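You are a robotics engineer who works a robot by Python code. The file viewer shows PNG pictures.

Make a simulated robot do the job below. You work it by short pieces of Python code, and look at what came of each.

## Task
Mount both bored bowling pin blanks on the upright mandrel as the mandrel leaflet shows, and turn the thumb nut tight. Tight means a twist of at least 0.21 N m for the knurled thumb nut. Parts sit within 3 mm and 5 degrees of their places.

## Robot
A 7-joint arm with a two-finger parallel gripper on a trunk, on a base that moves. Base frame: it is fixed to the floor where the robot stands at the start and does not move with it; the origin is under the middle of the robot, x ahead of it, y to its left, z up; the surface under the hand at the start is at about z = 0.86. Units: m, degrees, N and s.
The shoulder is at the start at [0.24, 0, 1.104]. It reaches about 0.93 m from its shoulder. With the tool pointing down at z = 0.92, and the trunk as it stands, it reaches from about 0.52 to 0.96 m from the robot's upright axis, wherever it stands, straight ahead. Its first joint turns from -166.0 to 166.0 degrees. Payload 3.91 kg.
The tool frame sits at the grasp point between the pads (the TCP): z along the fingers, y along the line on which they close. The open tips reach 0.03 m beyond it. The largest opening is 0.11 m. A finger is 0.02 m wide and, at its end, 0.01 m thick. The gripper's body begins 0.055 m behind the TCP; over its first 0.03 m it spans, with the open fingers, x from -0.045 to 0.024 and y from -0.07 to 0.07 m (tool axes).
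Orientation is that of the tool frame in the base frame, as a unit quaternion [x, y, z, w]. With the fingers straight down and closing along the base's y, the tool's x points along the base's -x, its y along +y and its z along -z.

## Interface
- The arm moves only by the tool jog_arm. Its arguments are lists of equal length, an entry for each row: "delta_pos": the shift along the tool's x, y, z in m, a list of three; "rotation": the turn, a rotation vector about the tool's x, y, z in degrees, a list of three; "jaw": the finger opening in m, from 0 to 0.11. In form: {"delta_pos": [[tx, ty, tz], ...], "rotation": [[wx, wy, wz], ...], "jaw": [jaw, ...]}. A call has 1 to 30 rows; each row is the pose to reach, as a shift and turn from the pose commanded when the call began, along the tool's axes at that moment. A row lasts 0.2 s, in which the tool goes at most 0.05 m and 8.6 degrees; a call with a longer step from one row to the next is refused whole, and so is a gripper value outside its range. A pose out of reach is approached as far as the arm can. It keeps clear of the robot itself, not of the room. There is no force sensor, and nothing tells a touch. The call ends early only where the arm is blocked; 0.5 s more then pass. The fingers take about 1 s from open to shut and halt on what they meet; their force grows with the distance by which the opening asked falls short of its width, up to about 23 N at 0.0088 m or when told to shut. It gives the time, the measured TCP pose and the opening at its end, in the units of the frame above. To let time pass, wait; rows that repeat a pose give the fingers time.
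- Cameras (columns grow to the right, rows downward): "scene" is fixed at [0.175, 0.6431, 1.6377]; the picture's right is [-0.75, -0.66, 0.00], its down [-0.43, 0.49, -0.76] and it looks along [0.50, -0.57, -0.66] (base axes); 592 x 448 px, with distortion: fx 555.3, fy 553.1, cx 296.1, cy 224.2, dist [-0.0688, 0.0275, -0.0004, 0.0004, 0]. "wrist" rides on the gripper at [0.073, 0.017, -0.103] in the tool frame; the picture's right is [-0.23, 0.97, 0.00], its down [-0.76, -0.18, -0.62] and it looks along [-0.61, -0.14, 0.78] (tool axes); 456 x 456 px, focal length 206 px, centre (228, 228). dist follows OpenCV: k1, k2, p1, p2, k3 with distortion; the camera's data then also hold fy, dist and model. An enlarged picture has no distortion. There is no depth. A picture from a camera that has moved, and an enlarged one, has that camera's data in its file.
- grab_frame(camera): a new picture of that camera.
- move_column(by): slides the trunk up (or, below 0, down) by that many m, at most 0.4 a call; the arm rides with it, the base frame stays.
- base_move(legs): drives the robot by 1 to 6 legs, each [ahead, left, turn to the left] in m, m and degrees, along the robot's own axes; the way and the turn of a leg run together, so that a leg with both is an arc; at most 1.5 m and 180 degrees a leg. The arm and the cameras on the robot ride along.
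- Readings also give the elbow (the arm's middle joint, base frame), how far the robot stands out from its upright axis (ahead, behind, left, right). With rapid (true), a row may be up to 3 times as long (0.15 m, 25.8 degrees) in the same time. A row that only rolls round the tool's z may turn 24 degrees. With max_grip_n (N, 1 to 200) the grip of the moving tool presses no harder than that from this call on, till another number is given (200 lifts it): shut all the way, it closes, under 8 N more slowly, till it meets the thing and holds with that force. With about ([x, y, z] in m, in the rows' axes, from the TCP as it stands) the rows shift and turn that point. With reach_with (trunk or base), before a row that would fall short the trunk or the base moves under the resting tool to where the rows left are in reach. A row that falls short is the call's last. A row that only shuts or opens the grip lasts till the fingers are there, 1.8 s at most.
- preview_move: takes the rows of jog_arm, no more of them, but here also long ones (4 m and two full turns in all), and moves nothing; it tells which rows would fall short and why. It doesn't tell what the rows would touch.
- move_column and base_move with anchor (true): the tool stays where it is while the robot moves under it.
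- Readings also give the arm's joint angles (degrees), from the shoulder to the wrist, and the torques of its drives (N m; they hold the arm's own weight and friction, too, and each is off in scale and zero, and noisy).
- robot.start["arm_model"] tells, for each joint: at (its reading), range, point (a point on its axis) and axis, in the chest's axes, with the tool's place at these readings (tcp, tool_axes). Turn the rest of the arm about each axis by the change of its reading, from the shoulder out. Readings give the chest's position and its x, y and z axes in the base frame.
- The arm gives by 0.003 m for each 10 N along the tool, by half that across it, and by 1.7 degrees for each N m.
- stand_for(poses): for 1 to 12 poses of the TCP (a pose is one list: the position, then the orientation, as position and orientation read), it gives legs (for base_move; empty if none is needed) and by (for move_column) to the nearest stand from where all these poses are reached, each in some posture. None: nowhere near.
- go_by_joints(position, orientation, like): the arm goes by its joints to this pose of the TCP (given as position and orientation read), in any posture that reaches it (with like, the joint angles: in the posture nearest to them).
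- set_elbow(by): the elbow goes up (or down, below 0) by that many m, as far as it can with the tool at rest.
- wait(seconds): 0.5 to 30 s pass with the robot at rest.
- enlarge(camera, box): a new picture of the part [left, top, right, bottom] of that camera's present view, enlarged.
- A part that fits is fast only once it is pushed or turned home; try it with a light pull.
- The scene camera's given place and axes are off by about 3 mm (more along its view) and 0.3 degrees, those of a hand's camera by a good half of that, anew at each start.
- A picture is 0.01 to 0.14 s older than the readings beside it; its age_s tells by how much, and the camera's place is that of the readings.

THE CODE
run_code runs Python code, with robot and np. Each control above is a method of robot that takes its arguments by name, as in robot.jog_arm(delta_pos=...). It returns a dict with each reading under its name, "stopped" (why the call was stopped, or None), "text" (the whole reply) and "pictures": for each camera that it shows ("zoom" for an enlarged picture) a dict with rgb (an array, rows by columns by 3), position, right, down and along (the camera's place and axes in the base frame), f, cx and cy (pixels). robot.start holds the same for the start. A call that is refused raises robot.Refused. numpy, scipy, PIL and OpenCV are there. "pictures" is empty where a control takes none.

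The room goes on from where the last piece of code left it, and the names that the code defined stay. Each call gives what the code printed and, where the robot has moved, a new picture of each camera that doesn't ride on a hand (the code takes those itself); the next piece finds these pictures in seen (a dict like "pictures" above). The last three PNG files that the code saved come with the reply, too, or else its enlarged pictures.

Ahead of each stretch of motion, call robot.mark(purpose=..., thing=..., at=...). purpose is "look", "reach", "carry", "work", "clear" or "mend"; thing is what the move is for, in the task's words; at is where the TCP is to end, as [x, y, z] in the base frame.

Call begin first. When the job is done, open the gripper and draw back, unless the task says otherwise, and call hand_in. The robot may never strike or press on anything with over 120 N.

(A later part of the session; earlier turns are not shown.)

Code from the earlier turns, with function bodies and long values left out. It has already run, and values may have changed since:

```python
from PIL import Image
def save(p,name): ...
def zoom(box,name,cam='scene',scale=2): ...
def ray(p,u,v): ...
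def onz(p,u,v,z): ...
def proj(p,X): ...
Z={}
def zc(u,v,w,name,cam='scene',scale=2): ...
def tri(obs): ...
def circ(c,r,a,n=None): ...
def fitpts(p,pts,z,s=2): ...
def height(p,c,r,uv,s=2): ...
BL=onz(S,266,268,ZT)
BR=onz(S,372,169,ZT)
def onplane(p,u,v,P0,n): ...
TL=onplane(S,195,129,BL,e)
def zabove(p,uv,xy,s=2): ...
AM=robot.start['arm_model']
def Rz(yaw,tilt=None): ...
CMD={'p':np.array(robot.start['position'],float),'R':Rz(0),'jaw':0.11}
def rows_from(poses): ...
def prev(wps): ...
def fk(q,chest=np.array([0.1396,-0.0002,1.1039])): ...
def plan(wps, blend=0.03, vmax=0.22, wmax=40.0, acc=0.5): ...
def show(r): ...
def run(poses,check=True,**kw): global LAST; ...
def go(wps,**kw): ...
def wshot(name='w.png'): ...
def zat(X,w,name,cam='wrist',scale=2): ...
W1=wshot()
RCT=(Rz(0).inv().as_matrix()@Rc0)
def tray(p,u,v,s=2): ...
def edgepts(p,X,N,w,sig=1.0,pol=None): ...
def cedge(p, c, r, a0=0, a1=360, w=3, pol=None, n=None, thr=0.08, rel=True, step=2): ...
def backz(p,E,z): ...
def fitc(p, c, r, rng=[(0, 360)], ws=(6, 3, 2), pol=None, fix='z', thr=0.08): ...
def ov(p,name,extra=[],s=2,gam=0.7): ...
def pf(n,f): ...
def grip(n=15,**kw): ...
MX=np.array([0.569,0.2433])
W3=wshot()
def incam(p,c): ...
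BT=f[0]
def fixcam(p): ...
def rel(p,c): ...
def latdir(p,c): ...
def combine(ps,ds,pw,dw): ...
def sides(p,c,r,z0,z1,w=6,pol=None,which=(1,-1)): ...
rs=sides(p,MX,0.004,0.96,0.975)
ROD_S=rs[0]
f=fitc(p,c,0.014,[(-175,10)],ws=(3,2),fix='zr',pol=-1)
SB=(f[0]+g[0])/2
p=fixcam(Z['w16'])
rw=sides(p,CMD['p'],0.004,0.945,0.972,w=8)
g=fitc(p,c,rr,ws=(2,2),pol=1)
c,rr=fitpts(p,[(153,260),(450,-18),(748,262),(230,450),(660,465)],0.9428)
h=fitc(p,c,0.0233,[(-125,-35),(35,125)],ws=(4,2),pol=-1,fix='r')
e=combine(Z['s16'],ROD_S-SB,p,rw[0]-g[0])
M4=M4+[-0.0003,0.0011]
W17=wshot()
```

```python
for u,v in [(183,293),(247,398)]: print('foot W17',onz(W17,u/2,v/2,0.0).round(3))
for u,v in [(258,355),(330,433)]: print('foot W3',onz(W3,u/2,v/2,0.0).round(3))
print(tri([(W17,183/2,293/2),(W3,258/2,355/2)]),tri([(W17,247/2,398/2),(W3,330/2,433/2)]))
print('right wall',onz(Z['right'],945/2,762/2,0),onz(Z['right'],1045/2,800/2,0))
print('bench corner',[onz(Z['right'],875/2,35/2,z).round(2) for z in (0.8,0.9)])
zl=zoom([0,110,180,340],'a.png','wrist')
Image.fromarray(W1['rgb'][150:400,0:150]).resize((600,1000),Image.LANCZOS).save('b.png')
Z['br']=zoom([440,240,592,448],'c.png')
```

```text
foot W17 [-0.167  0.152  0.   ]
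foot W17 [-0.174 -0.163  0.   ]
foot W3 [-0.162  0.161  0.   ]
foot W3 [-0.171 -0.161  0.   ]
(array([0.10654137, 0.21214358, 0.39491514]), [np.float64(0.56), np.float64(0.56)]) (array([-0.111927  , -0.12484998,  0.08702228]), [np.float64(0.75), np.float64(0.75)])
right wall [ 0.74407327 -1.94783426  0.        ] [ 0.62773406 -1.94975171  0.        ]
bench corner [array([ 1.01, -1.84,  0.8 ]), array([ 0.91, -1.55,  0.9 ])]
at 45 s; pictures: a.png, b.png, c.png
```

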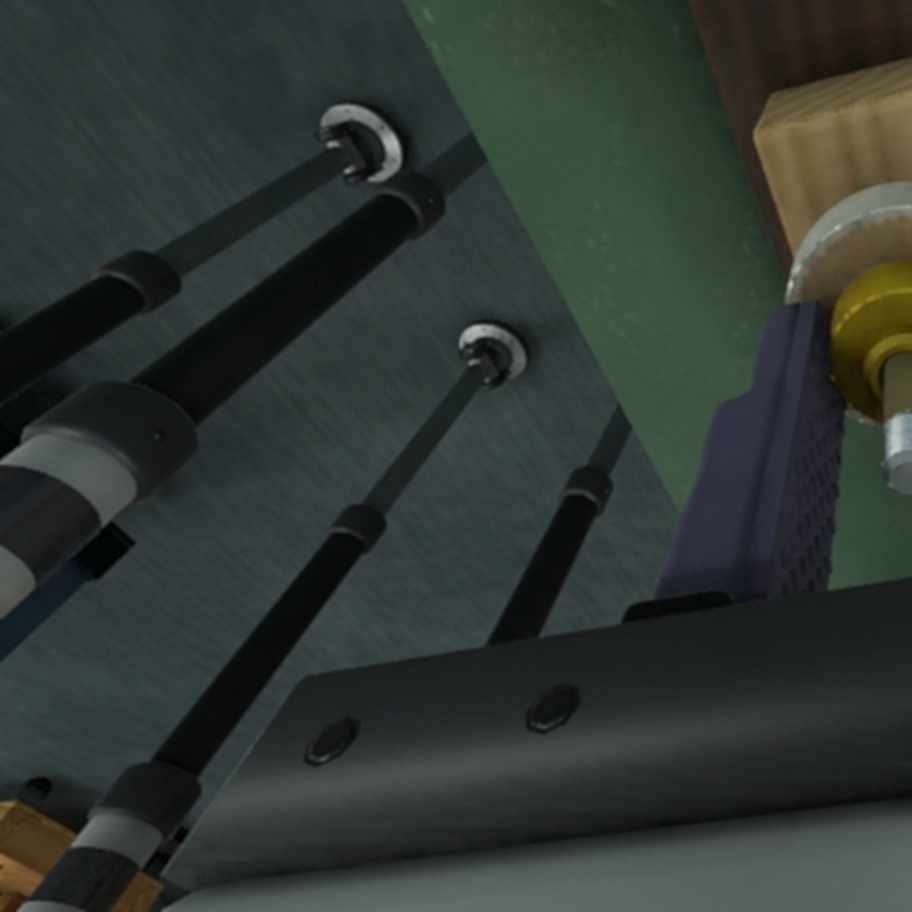

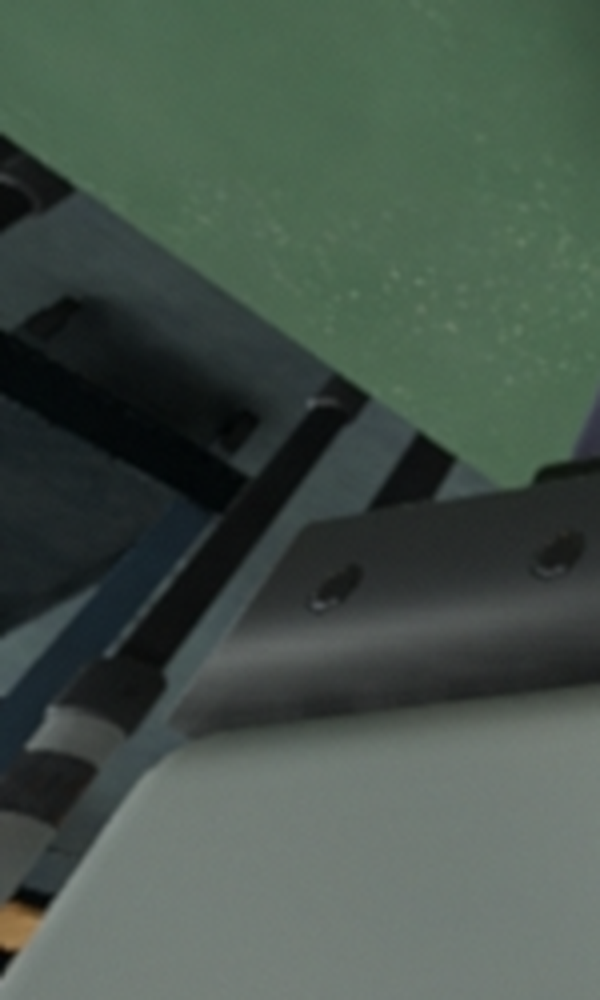

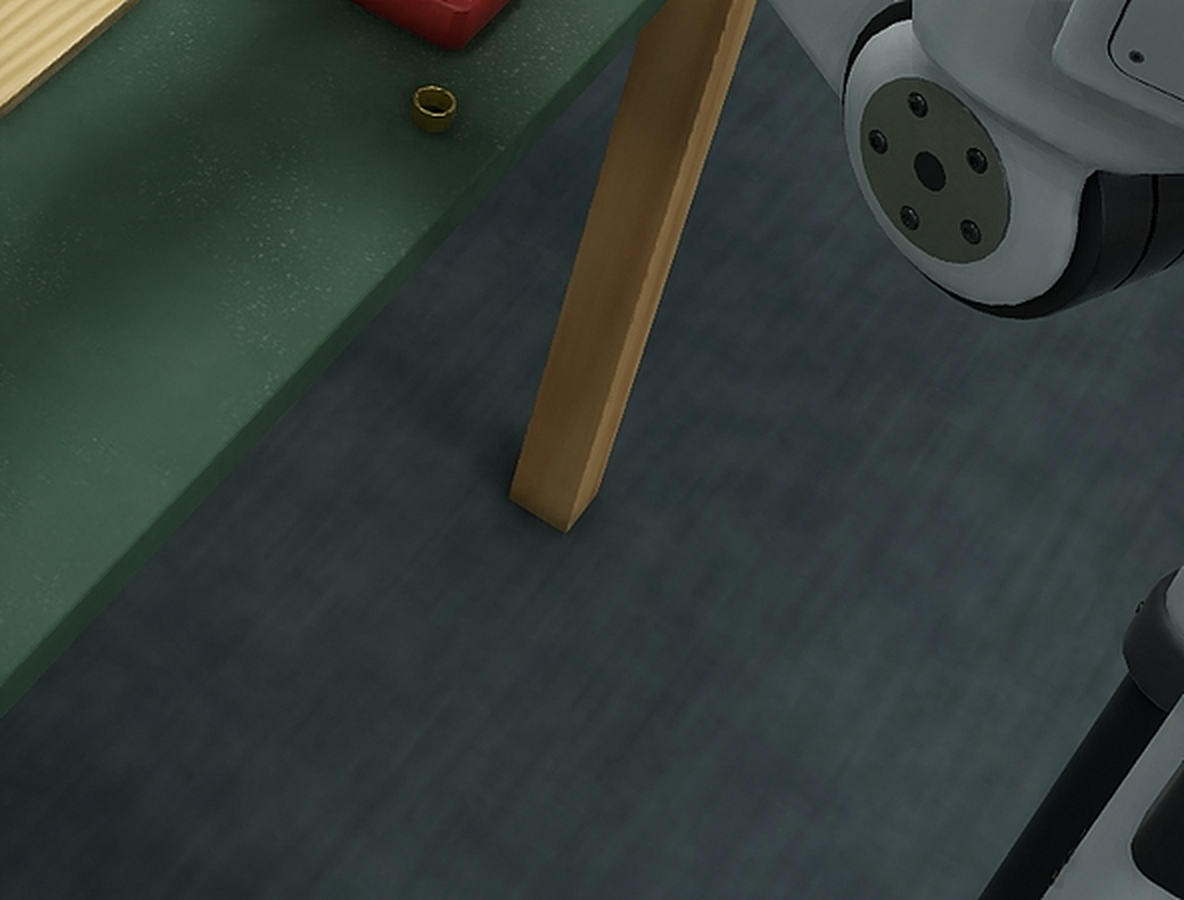

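```python
robot.mark(purpose='clear',thing='yellow bushing',at=[*M4,1.04])
run([(CMD['p'].copy(),CMD['R'],0.036)],check=False)
r0=go([dict(p=[*M4,1.04],v=0.15)])
robot.mark(purpose='reach',thing='brass tube',at=[0.494,-0.097,0.891])
r=robot.base_move(legs=[[0,-0.30,0]]);LAST=r
print(r0['robot x, y, heading']);print(r['text'])
W18=wshot()
print(W18['position'],(np.array([W18['right'],W18['down'],W18['along']]).T@RCT.T).round(4))
```

```text
t 45.8 pos [0.5676, 0.2437, 0.9784] err mm [-1.1 -1.2  1.2] rot err [-0.16 -0.    0.16] gap 0.0362 stopped None
  q [25.2, 104.9, -85.2, 120.7, -74.8, 86.5, 5.6] tau [-0.08, 13.51, 8.0, -2.57, 0.0, -0.09, 0.22] elbow [0.5714, -0.1141, 1.1987] chest [0.1393, -0.0008, 1.1007]
t 47.0 pos [0.5678, 0.2448, 1.0413] err mm [-0.9 -0.1  1.3] rot err [-0.16 -0.    0.16] gap 0.0362 stopped None
  q [25.6, 108.1, -77.8, 117.6, -68.5, 92.0, 4.2] tau [0.22, 13.48, 7.67, -2.95, 0.05, -0.12, 0.24] elbow [0.5596, -0.1164, 1.2236] chest [0.1409, 0.0002, 1.1025]
[0.002, -0.0012, -0.0]
clock: 49.8
position: [0.5682, -0.0588, 1.0411]
orientation: [0.709, 0.705, 0.0, 0.001]
finger_gap: 0.0362
joint angles: [25.6, 108.1, -77.9, 117.6, -68.5, 92.0, 4.2]
joint torques: [-0.59, 13.48, 7.84, -3.13, 0.03, -0.12, 0.22]
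elbow: [0.5618, -0.417, 1.2197]
trunk travel left (down, up): [-0.617, 0.065]
robot x, y, heading: [-0.0021, -0.3015, -0.0]
stands out: [0.643, 0.34, 0.345, 0.34]
chest position: [0.1396, -0.3016, 1.1011]
chest axes: [[1.0, -0.004, 0.0], [0.004, 1.0, 0.0007], [0.0, -0.0007, 1.0]]
[0.5849 0.0124 1.1441] [[ 3.200e-03  1.000e+00  1.000e-03]
 [ 1.000e+00 -3.100e-03  2.000e-04]
 [ 2.000e-04  1.100e-03 -9.999e-01]]
at 50 s; pictures: scene, w.png
```

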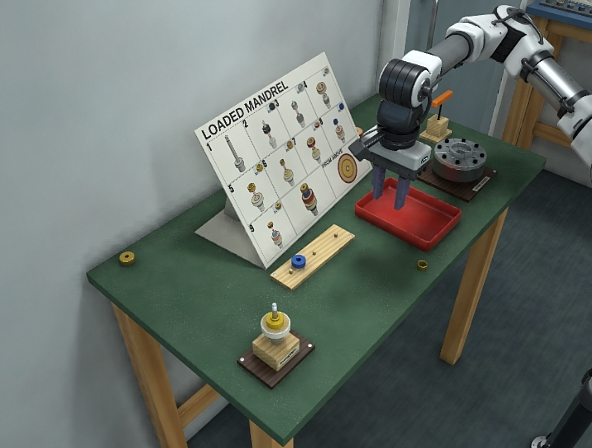

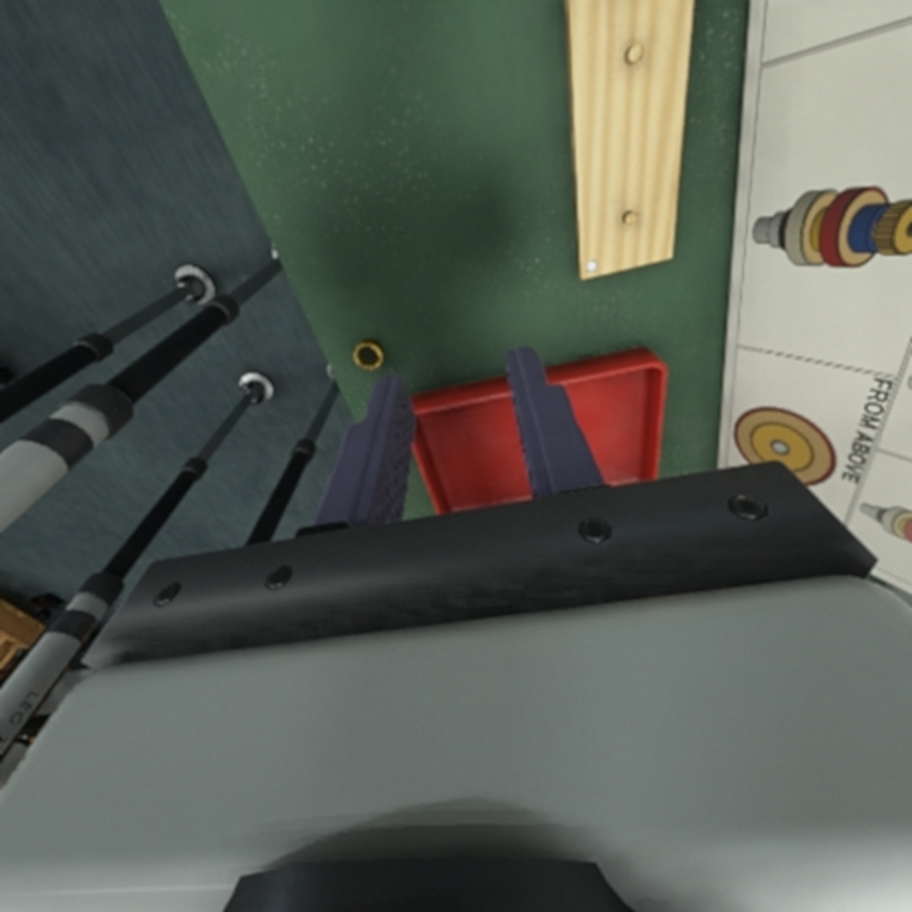

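```python
CMD['p']=np.array([0.569,-0.0589,1.04]);CMD['R']=Rz(-90.27)
Z['red']=zc(358,135,40,'b.png')
r=go([dict(p=[0.4945,-0.0965,0.975],R=Rz(-90),b=0.025,jaw=0.032),dict(p=[0.4945,-0.0965,0.922])])
Z['w19']=zat(BT,76,'a.png')
Z['s19']=zat([*MX,0.955],60,'c.png','scene')
```

```text
t 51.6 pos [0.4909, -0.0962, 0.9229] err mm [-3.6  0.3  0.9] rot err [-0.08 -0.08  0.16] gap 0.0362 stopped None
  q [29.8, 102.5, -90.0, 137.6, -81.6, 81.0, 16.7] tau [-0.45, 11.64, 6.45, -1.76, -0.07, -0.15, 0.24] elbow [0.563, -0.4465, 1.1796] chest [0.1405, -0.3014, 1.1023]
at 52 s; pictures: scene, b.png, a.png, c.png
```

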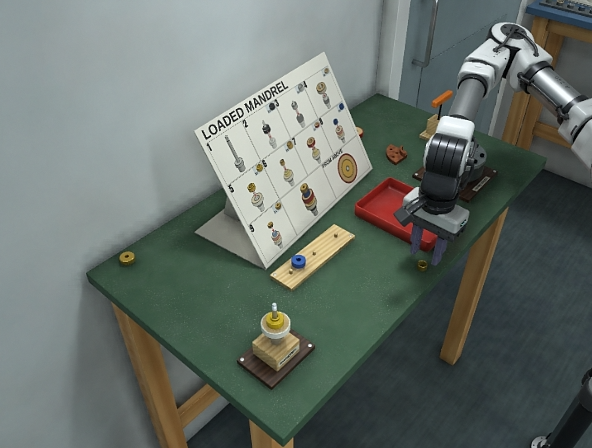

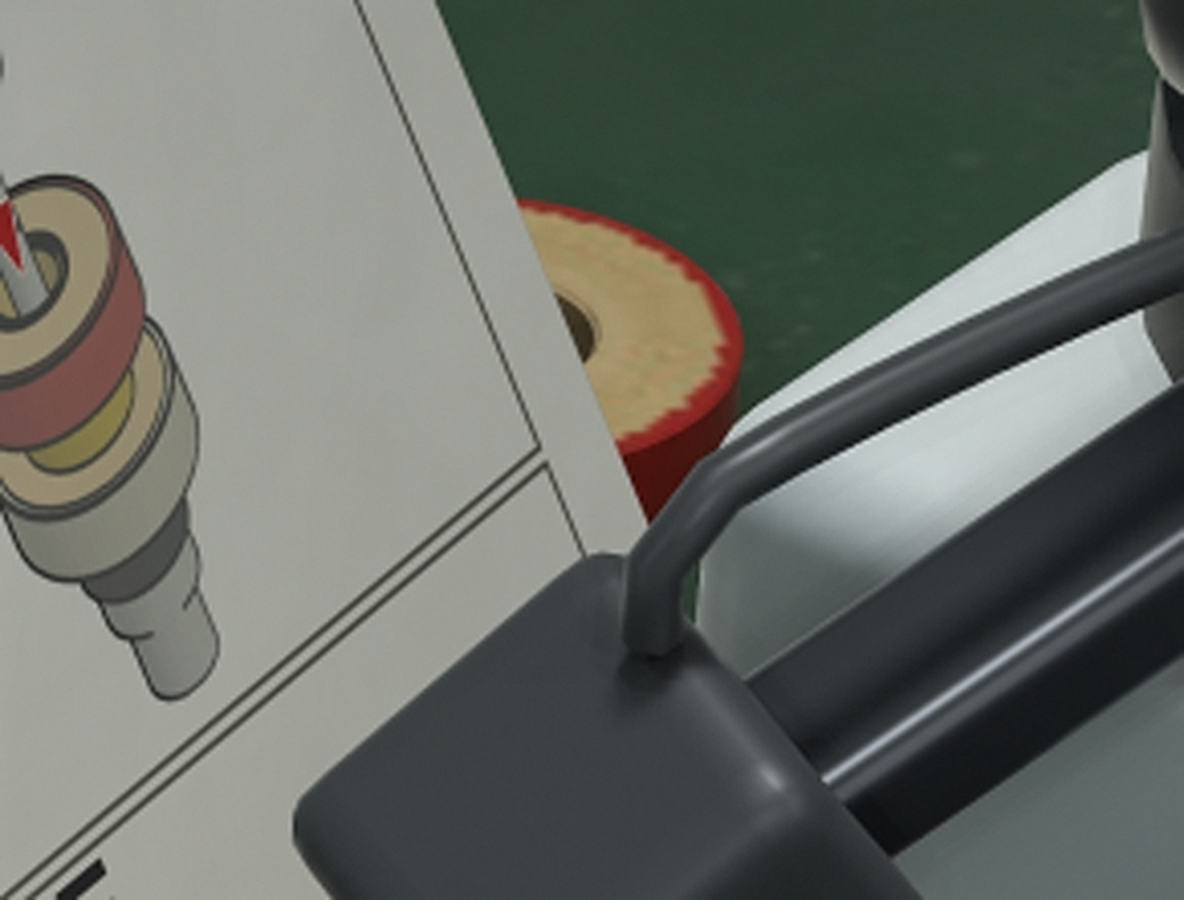

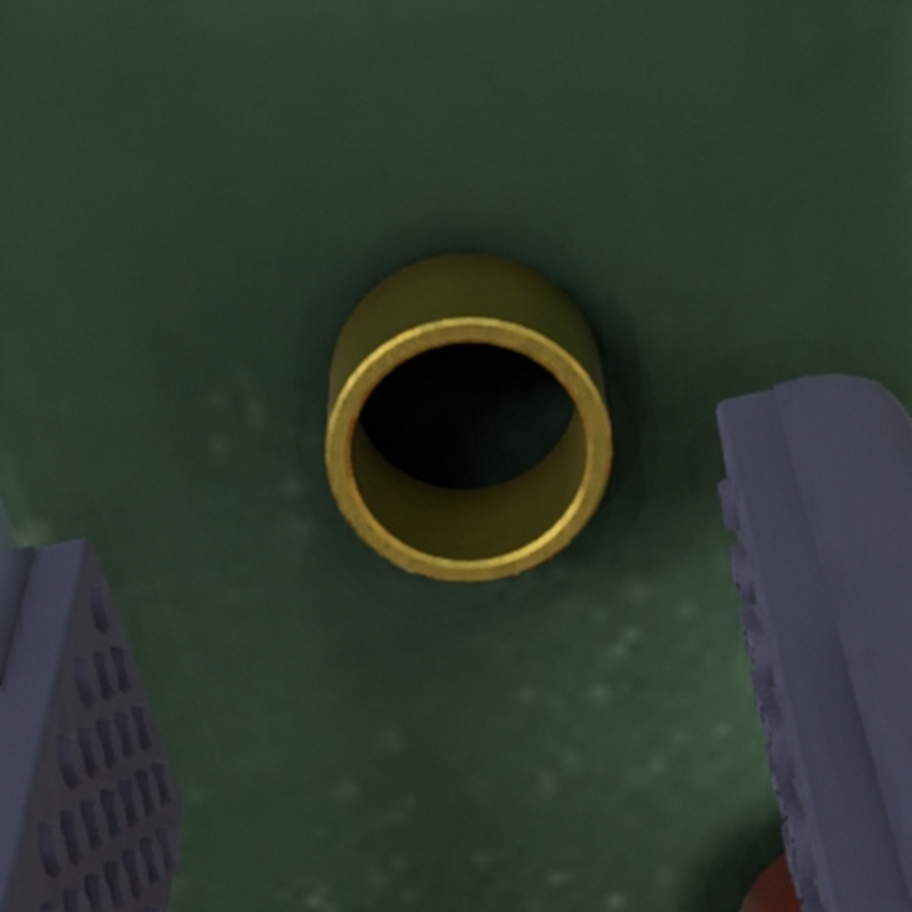

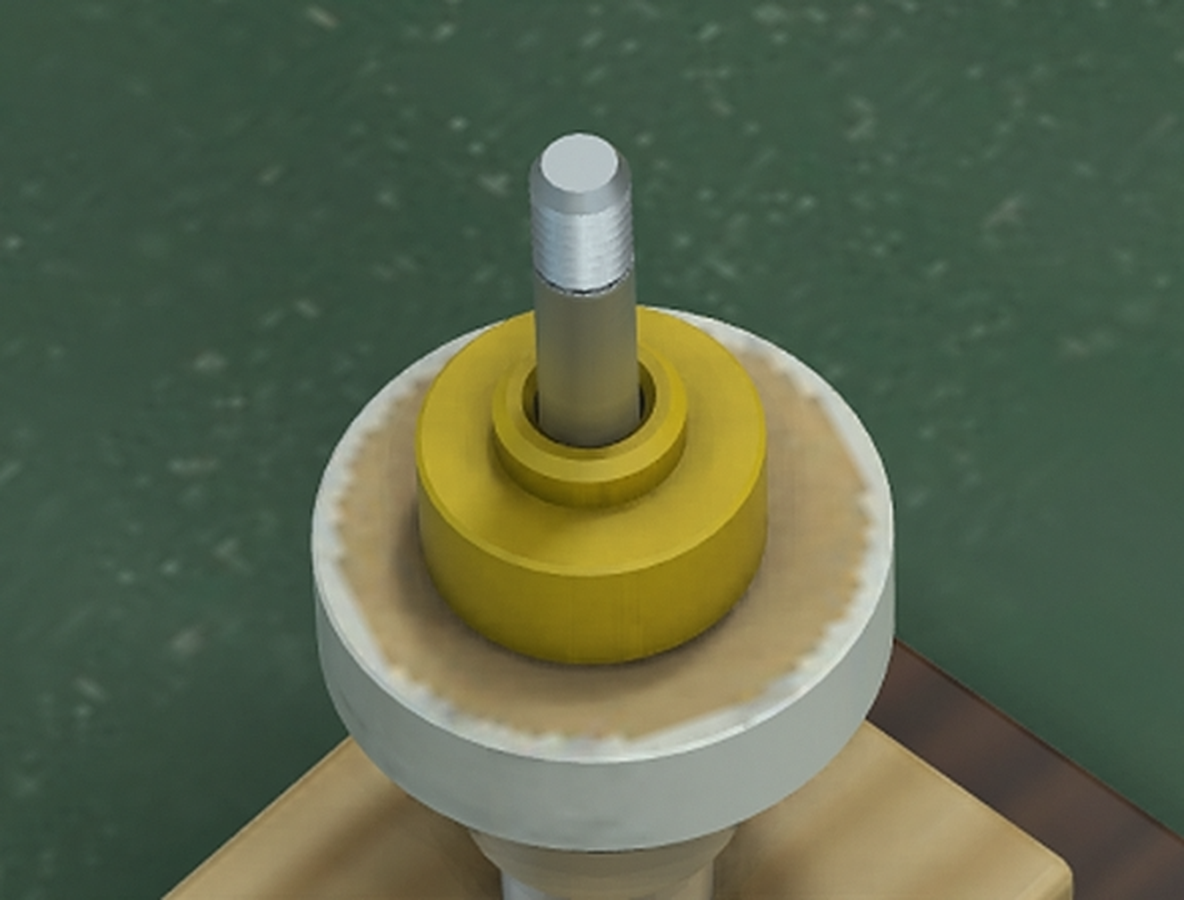

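```python
p=Z['s19']
c,rr=fitpts(p,[(415,440),(470,340),(715,338),(767,432),(591,576)],0.9553);f=fitc(p,c,rr,[(-150,150)],ws=(2,2),fix='z');pf('s yellow',f);YEL_S=f[0]
p=Z['red']
c,rr=fitpts(p,[(520,199),(620,219),(700,265),(743,345),(715,410),(625,457)],0.8692);f=fitc(p,c,rr,[(25,175)],ws=(3,2),fix='z');pf('red',f)
f=fitc(p,c,0.0233,[(25,175)],ws=(3,2),fix='zr');pf('red',f);RB=f[0]
p=fixcam(Z['w19'])
c,rr=fitpts(p,[(325,450),(468,317),(612,450),(468,582)],0.8693);f=fitc(p,c,rr,ws=(2,2),pol=-1);pf('outer',f);print(rel(p,f[0]))
c,rr=fitpts(p,[(352,450),(468,343),(586,450),(468,560)],0.8693);g=fitc(p,c,rr,ws=(2,2),pol=1);pf('inner',g);print(rel(p,g[0]))
k=(19.25+16.06-0.15)/((f[1]+g[1])*2000);c=p['position']+((f[0]+g[0])/2-p['position'])*k
d=rel(p,c)/1000;print(k,d)
assert np.hypot(d[0],d[1])<0.005 and abs(d[2]-0.053)<0.003
tgt=CMD['p']+CMD['R'].apply([d[0]-0.0005,d[1],d[2]-0.0225])
ps=plan([dict(p=tgt,v=0.07)]);ps.append((tgt,CMD['R'],0.0))
r=run(ps,max_grip_n=12)
Z['w20']=zat(BT,76,'a.png')
```

```text
s yellow [569.43 242.81 955.3 ] D 27.96 res 0.018 144
red [ 890.65 -406.98  869.2 ] D 47.06 res 0.036 69
red [ 890.45 -407.16  869.2 ] D 46.6 res 0.045 71
outer [496.89 -96.72 869.3 ] D 19.11 res 0.024 180
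[-0.22  2.39 52.7 ]
inner [496.89 -96.77 869.3 ] D 15.76 res 0.019 180
[-0.27  2.39 52.7 ]
1.0081422620791902 [-0.00083  0.00228  0.05395]
t 53.7 pos [0.495, -0.0964, 0.8918] err mm [-1.8  1.4  1.2] rot err [-0.08 -0.08  0.16] gap 0.0185 stopped None
  q [29.2, 100.5, -95.3, 137.5, -86.8, 78.8, 17.0] tau [0.34, 12.37, 7.06, -0.88, 0.02, -0.07, 0.23] elbow [0.5641, -0.4441, 1.1615] chest [0.1405, -0.3014, 1.1023]
at 54 s; pictures: scene, a.png
```

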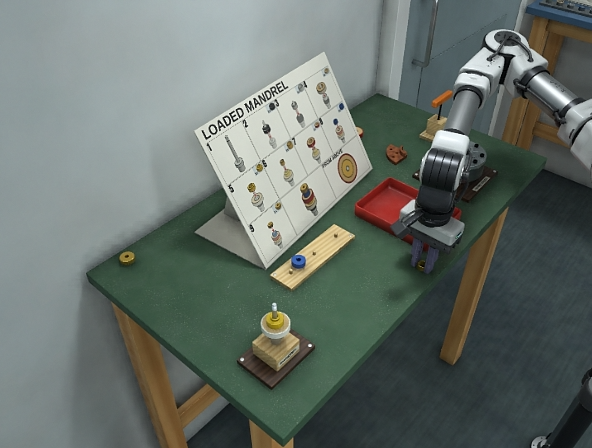

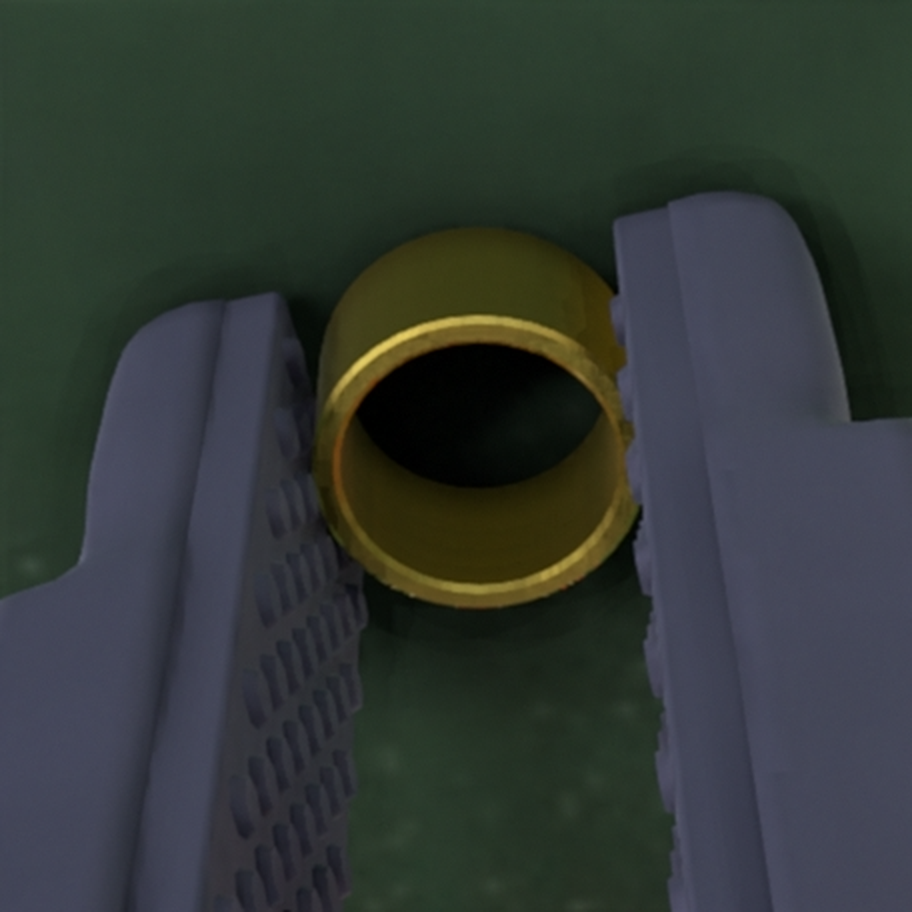

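```python
p=fixcam(Z['w20'])
c,rr=fitpts(p,[(315,460),(480,315),(640,470),(480,608)],0.8681);f=fitc(p,c,rr,[(-55,55),(130,230)],ws=(3,2),pol=-1);pf('outer',f);print(rel(p,f[0]))
c,rr=fitpts(p,[(342,462),(480,343),(618,462),(480,583)],0.8681);g=fitc(p,c,rr,ws=(2,2),pol=1);pf('inner',g);print(rel(p,g[0]))
BR_IN=rel(p,(f[0]+g[0])/2)/1000
robot.mark(purpose='carry',thing='brass tube',at=[0.570,0.2437,0.990])
p0=CMD['p'].copy();M5=np.array([0.5705,0.2435])
r=go([dict(p=p0+[0,0,0.07],v=0.12,b=0.04),dict(p=[0.555,0.17,1.05],b=0.04),dict(p=[*M5,1.048],b=0.012),dict(p=[*M5,1.027],v=0.06)])
Z['w21']=zat([*MX,0.975],76,'a.png')
Z['s21']=zat([*MX,0.985],50,'c.png','scene')
```

```text
outer [496.66 -97.31 868.1 ] D 19.3 res 0.015 97
[ 0.52 -0.12 22.45]
inner [496.67 -97.31 868.1 ] D 15.91 res 0.016 177
[ 0.52 -0.11 22.45]
t 57.2 pos [0.5695, 0.2432, 1.0272] err mm [-1.  -0.3  0.2] rot err [-0.16 -0.16  0.08] gap 0.0185 stopped None
  q [-27.1, 105.6, -93.4, 62.8, -74.7, 94.2, -0.4] tau [-0.69, 20.73, 7.58, -2.36, 0.04, 0.0, 0.18] elbow [0.5339, -0.112, 1.1944] chest [0.1405, -0.3014, 1.1028]
at 57 s; pictures: scene, a.png, c.png
```

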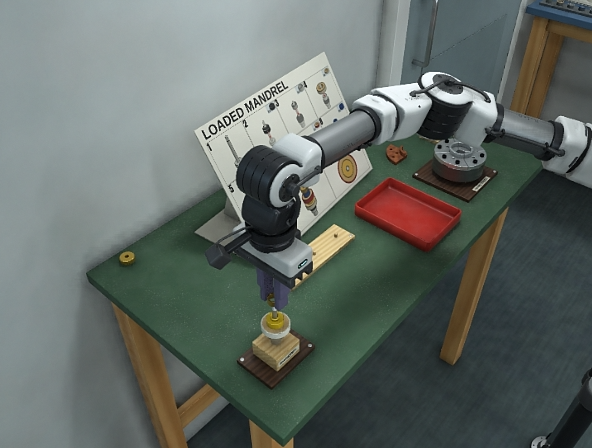

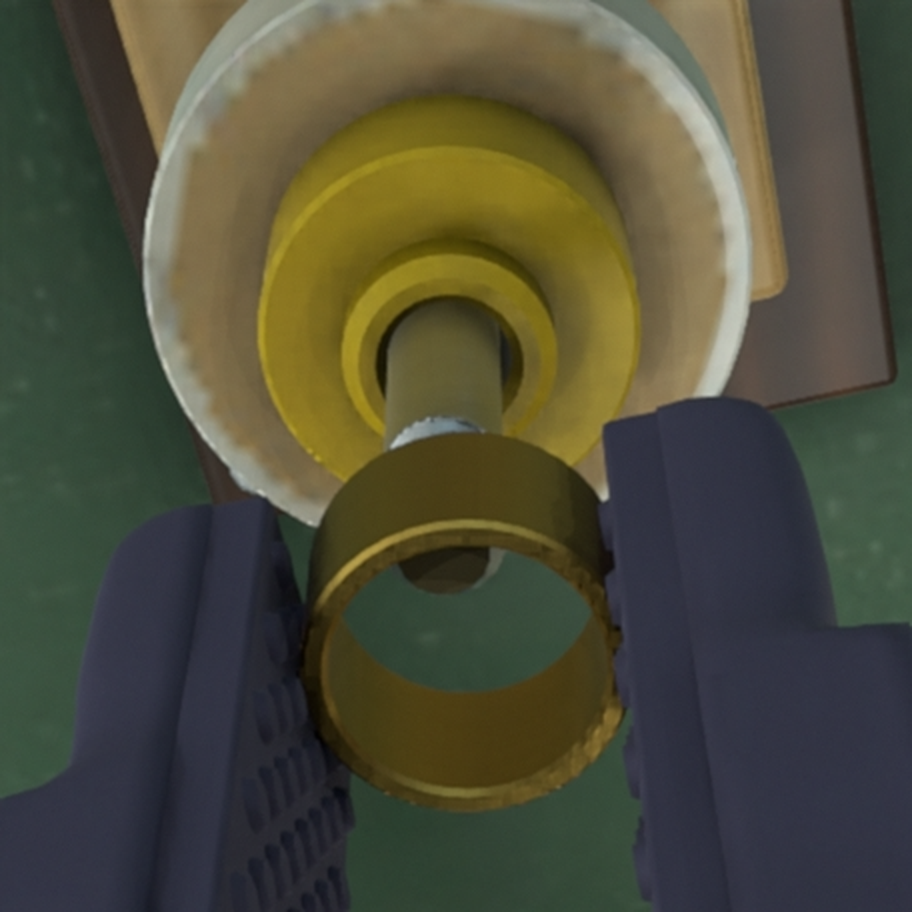

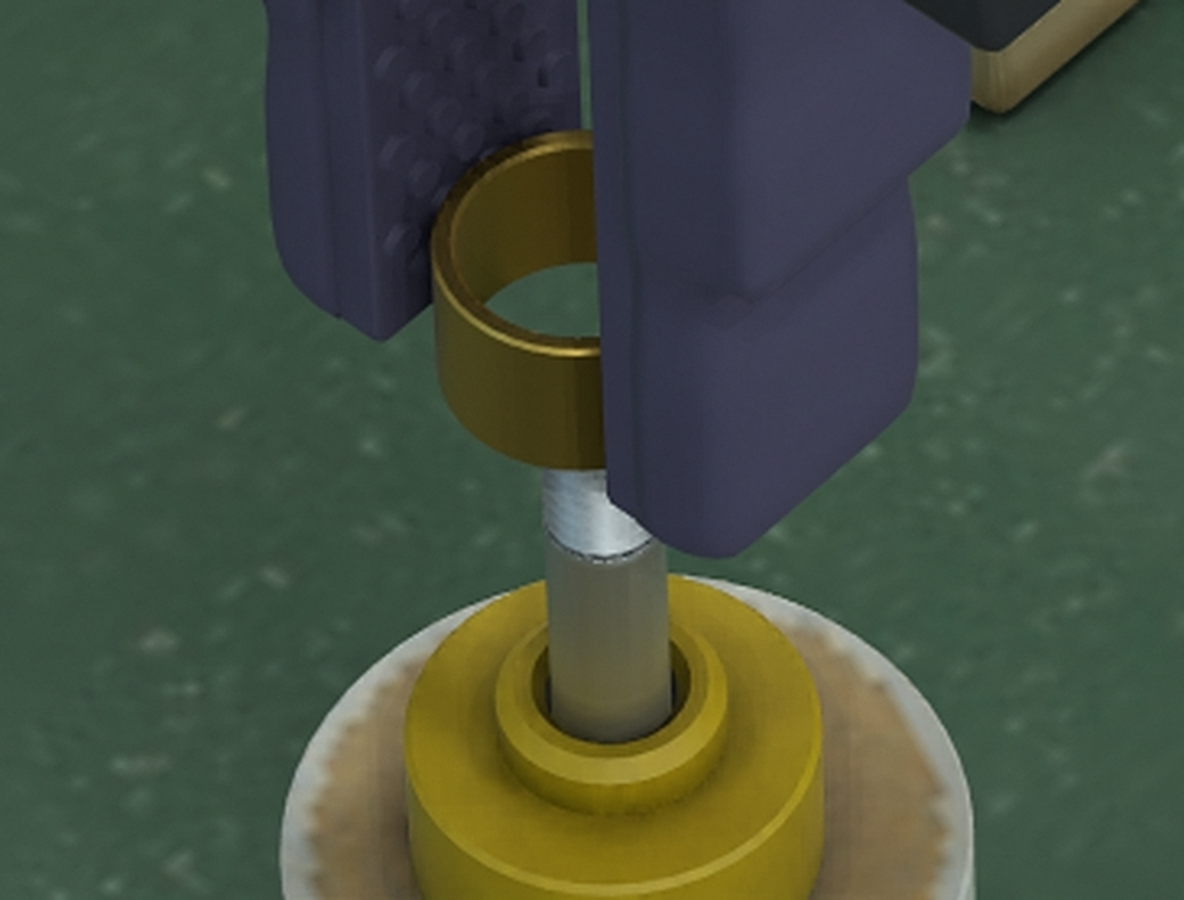

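```python
p=Z['s21']
c,rr=fitpts(p,[(431,248),(480,158),(580,129),(480,332),(585,357)],1.0048);print(c,rr*2)
f=fitc(p,c,0.00963,[(-175,5)],ws=(2,2),fix='zr');pf('s brass',f);SB=f[0]
f2=fitc(p,f[0]-[0,0,0.0112],0.00963,[(-75,-15)],ws=(3,2),fix='zr');pf('s brass bot',f2)
ov(p,'c.png')
p=fixcam(Z['w21'])
c,rr=fitpts(p,[(258,320),(450,147),(641,320),(340,475),(585,455)],0.9553);h=fitc(p,c,0.014,[(-150,135)],ws=(2,2),fix='r');pf('w yellow',h);print(rel(p,h[0]))
c0=CMD['p']+CMD['R'].apply(BR_IN);g=fitc(p,c0,0.00965,[(-55,55)],ws=(2,2),fix='zr',pol=-1);pf('w brass',g);print(rel(p,g[0]))
ov(p,'a.png')
e=combine(Z['s21'],YEL_S-SB,p,h[0]-c0);print((YEL_S-SB)*1000,(h[0]-c0)*1000,e*1000)
```

```text
[0.56968619 0.24369906 1.0048    ] 0.019521527090001767
s brass [ 569.69  243.75 1004.8 ] D 19.26 res 0.013 88
s brass bot [569.73 243.71 993.6 ] D 19.26 res 0.009 30
w yellow [569.06 243.39 955.42] D 28.0 res 0.015 131
[-0.11 -1.44 71.58]
w brass [ 570.38  244.01 1004.55] D 19.3 res 0.015 48
[ 0.51 -0.12 22.45]
[ -0.26082139  -0.93800657 -49.5       ] [ -1.31553331  -0.62604062 -49.13110373] [-1.16872387 -0.01673903]
at 57 s; pictures: c.png, a.png
```

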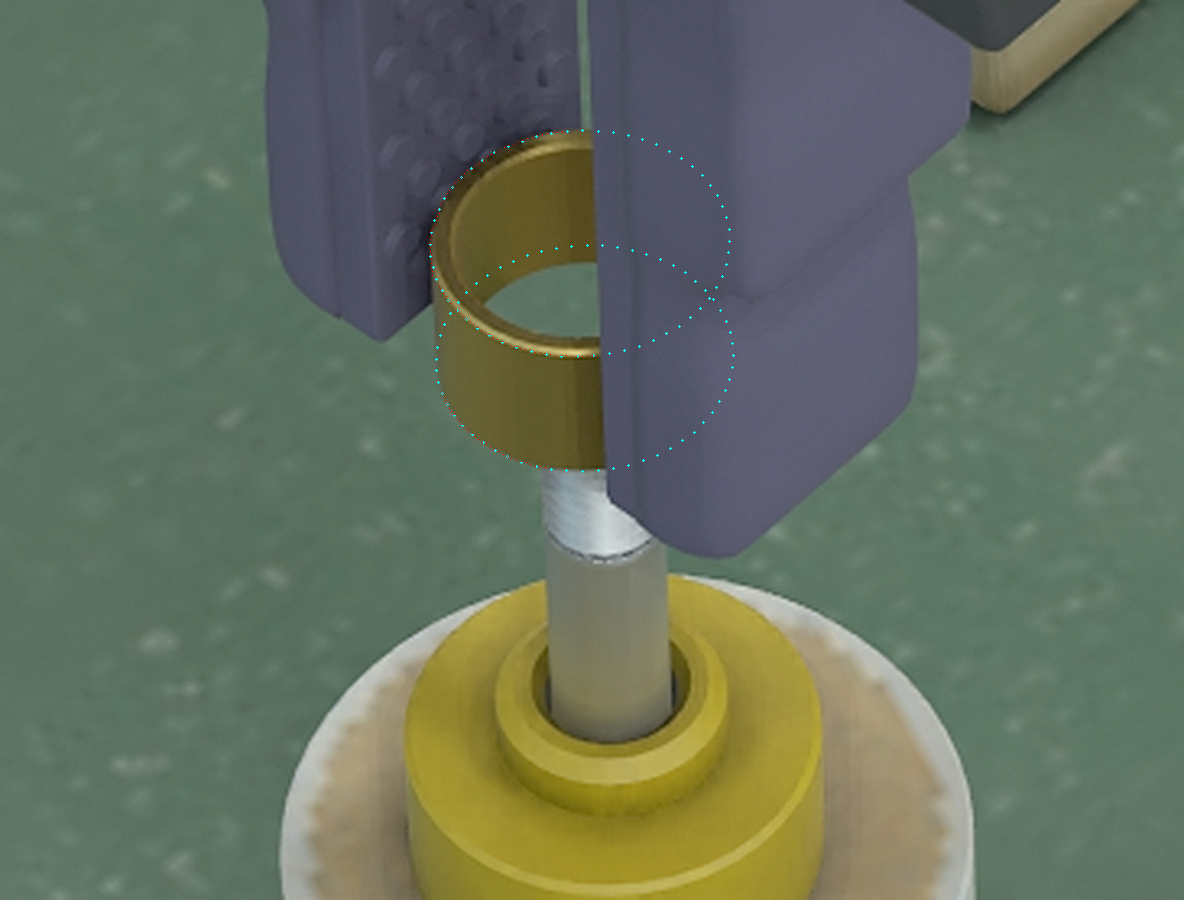

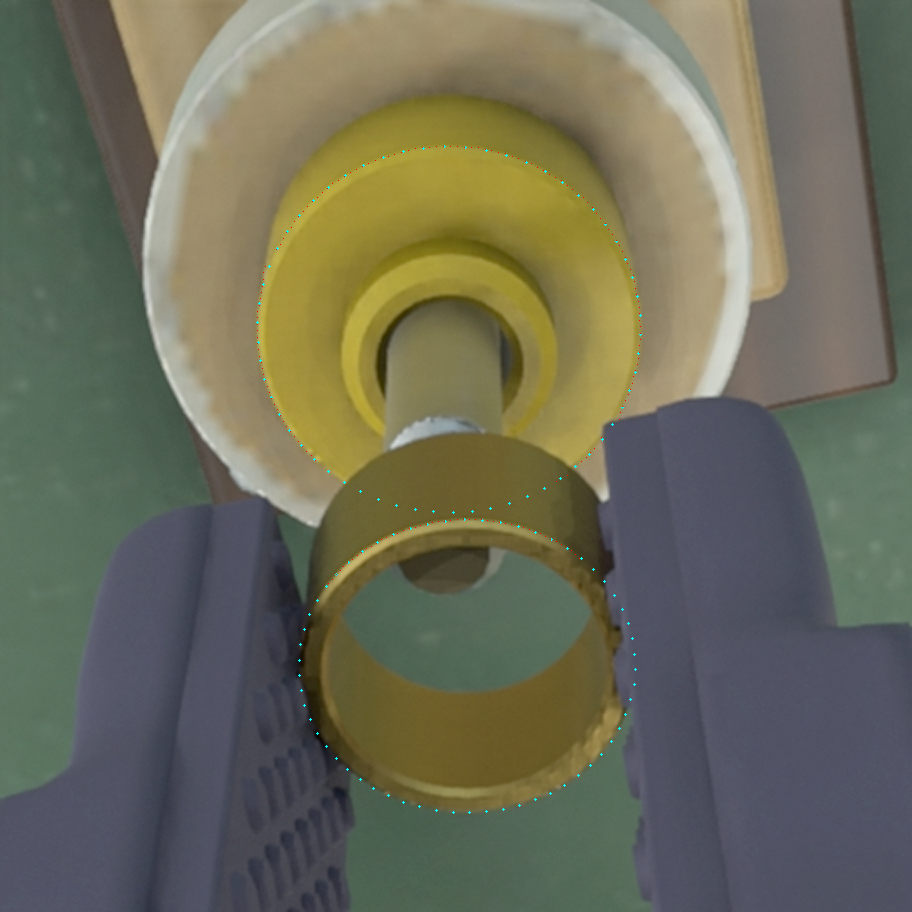

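```python
M5=M5+[-0.0012,-0.0003]
r=go([dict(p=[*M5,1.022],v=0.025,b=0.001),dict(p=[*M5,0.998],v=0.05),dict(p=[*M5,0.9899],v=0.014)])
Z['w22']=zat([*MX,0.963],76,'a.png')
Z['s22']=zat([*MX,0.963],50,'c.png','scene')
```

```text
t 59.0 pos [0.5668, 0.2446, 0.9901] err mm [-2.5  1.4  0.2] rot err [-0.16 -0.16  0.32] gap 0.0185 stopped None
  q [-26.2, 103.0, -94.9, 65.5, -76.2, 91.1, 0.9] tau [0.31, 20.51, 7.43, -1.93, 0.05, -0.12, 0.26] elbow [0.5421, -0.1167, 1.1819] chest [0.1405, -0.3014, 1.1028]
at 59 s; pictures: scene, a.png, c.png
```

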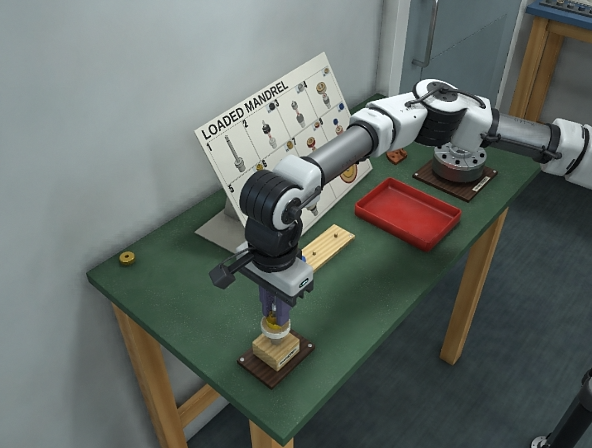

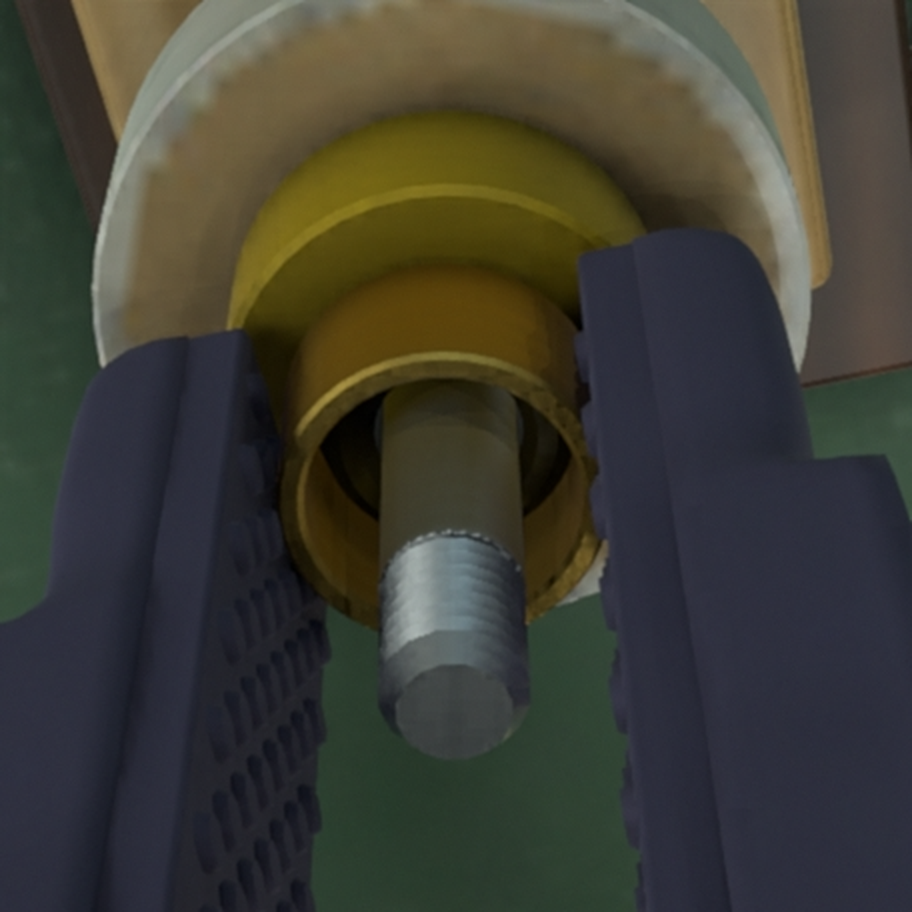

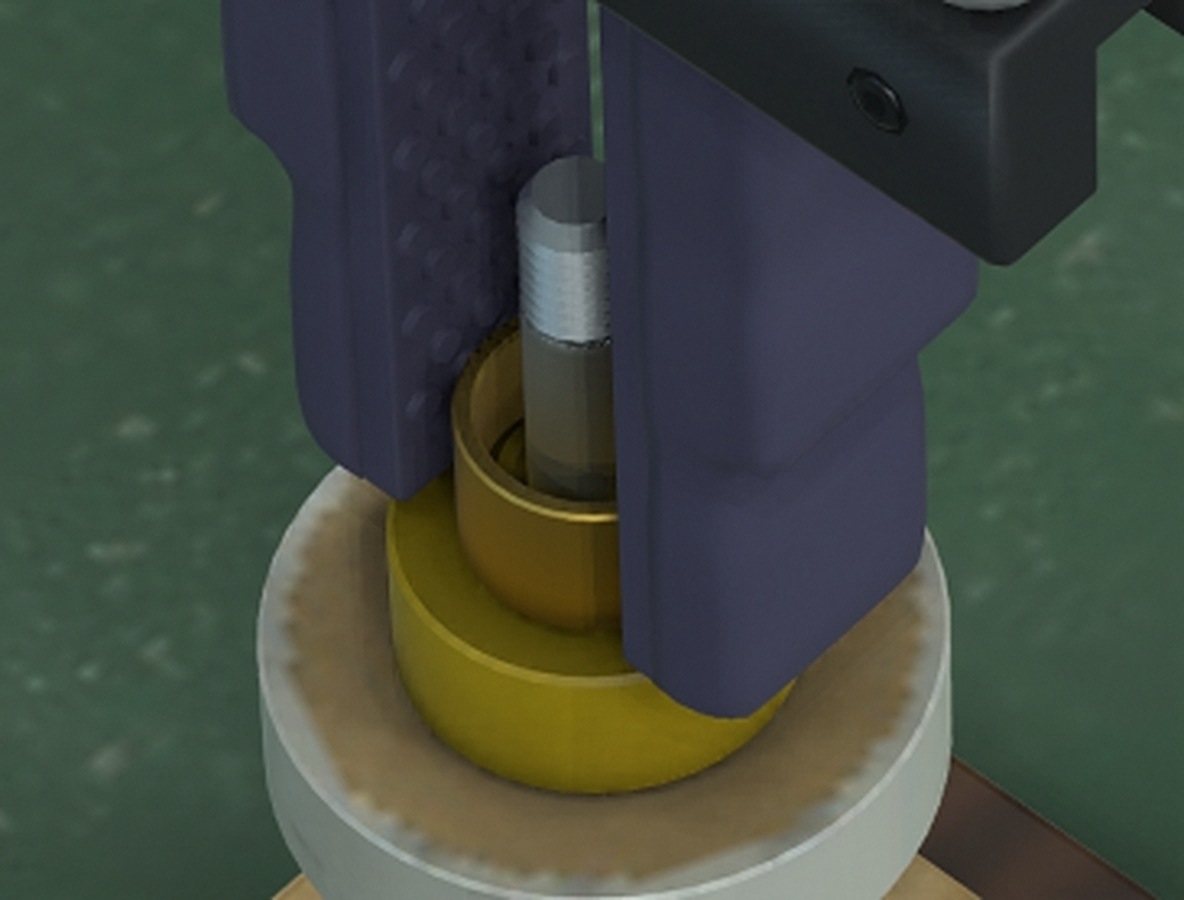

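```python
def boxpts(x0,x1,y0,y1,z0,z1,n=5):
    g=np.meshgrid(np.linspace(x0,x1,n),np.linspace(y0,y1,n),np.linspace(z0,z1,n));return np.stack([a.ravel() for a in g],1)
HAND=np.vstack([boxpts(-0.012,0.012,-0.05,0.05,-0.055,0.03),boxpts(-0.026,0.026,-0.072,0.072,-0.11,-0.055),boxpts(-0.047,-0.024,-0.025,0.025,-0.12,-0.06),
  boxpts(0.03,0.10,-0.005,0.04,-0.135,-0.085),circ([0,0,-0.14],0.05,np.arange(0,360,20.)),circ([0,0,-0.205],0.07,np.arange(0,360,20.)),circ([0,0,-0.25],0.06,np.arange(0,360,20.))])
def dleaf(X):
    e1=BR-BL;e2=TL-BL;l1=np.linalg.norm(e1);l2=np.linalg.norm(e2);e1=e1/l1;e2=e2/l2
    a=np.clip((X-BL)@e1,0,l1);b=np.clip((X-BL)@e2,0,l2)
    return np.linalg.norm(X-(BL+a[:,None]*e1+b[:,None]*e2),axis=1).min()
def clear(ps):
    print('leaflet',np.round([dleaf(R.apply(HAND)+p) for p,R,j in ps],3),'wall',round(min(0.988-(R.apply(HAND)+p)[:,0].max() for p,R,j in ps),3))
wp=[dict(p=[*M5,1.05],v=0.15,b=0.02,jaw=0.032),dict(p=[0.66,-0.15,1.05],R=Rz(-45),b=0.05,jaw=0.064),dict(p=[0.76,-0.415,1.03],R=Rz(-10),b=0.08),dict(p=[0.892,-0.409,0.99],b=0.03),dict(p=[0.892,-0.409,0.935])]
ps=plan(wp,vmax=0.24);print(len(ps));clear(ps)
print(robot.preview_move(**rows_from(ps[:30]))['text'])
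```

```text
22
leaflet [0.193 0.202 0.201 0.174 0.152 0.141 0.135 0.13  0.126 0.121 0.116 0.109
 0.099 0.089 0.08  0.07  0.064 0.054 0.041 0.034 0.035 0.035] wall 0.027
every row is in reach
at 59 s; pictures: scene
```

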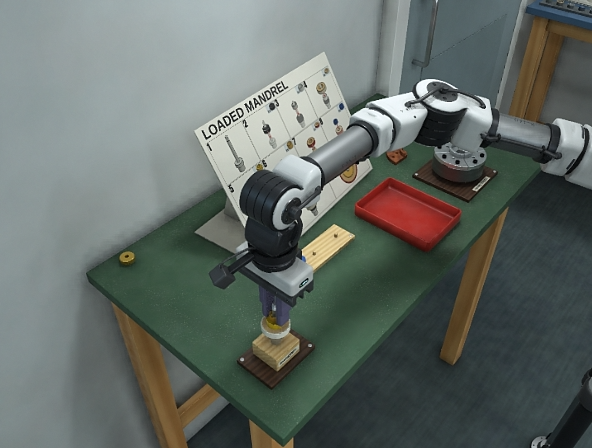

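```python
robot.mark(purpose='clear',thing='brass tube',at=[*M5,1.04])
run([(CMD['p'].copy(),CMD['R'],0.032)],check=False)
robot.mark(purpose='reach',thing='red bowling pin blank',at=[0.892,-0.409,0.891])
r=go(wp,vmax=0.24)
W23=wshot()
Z['w23']=zat(RB,100,'a.png')
Z['s23']=zat([*MX,0.963],50,'c.png','scene')
```

```text
t 59.8 pos [0.5683, 0.2454, 0.9911] err mm [-1.   2.2  1.2] rot err [-0.16 -0.16  0.32] gap 0.0324 stopped None
  q [-26.4, 103.0, -94.9, 65.2, -76.2, 91.2, 0.7] tau [0.07, 20.49, 7.41, -2.14, 0.01, -0.13, 0.22] elbow [0.5421, -0.1149, 1.1842] chest [0.1405, -0.3014, 1.1028]
t 64.7 pos [0.8911, -0.409, 0.9377] err mm [-0.9  0.   2.7] rot err [0.01 0.11 0.24] gap 0.0637 stopped None
  q [38.6, 92.7, -88.0, 58.9, -88.7, 93.2, -150.1] tau [0.11, 21.29, 7.07, -0.66, -0.1, -0.17, 0.25] elbow [0.5411, -0.4992, 1.1221] chest [0.1394, -0.3008, 1.1043]
at 65 s; pictures: scene, w.png, a.png, c.png
```

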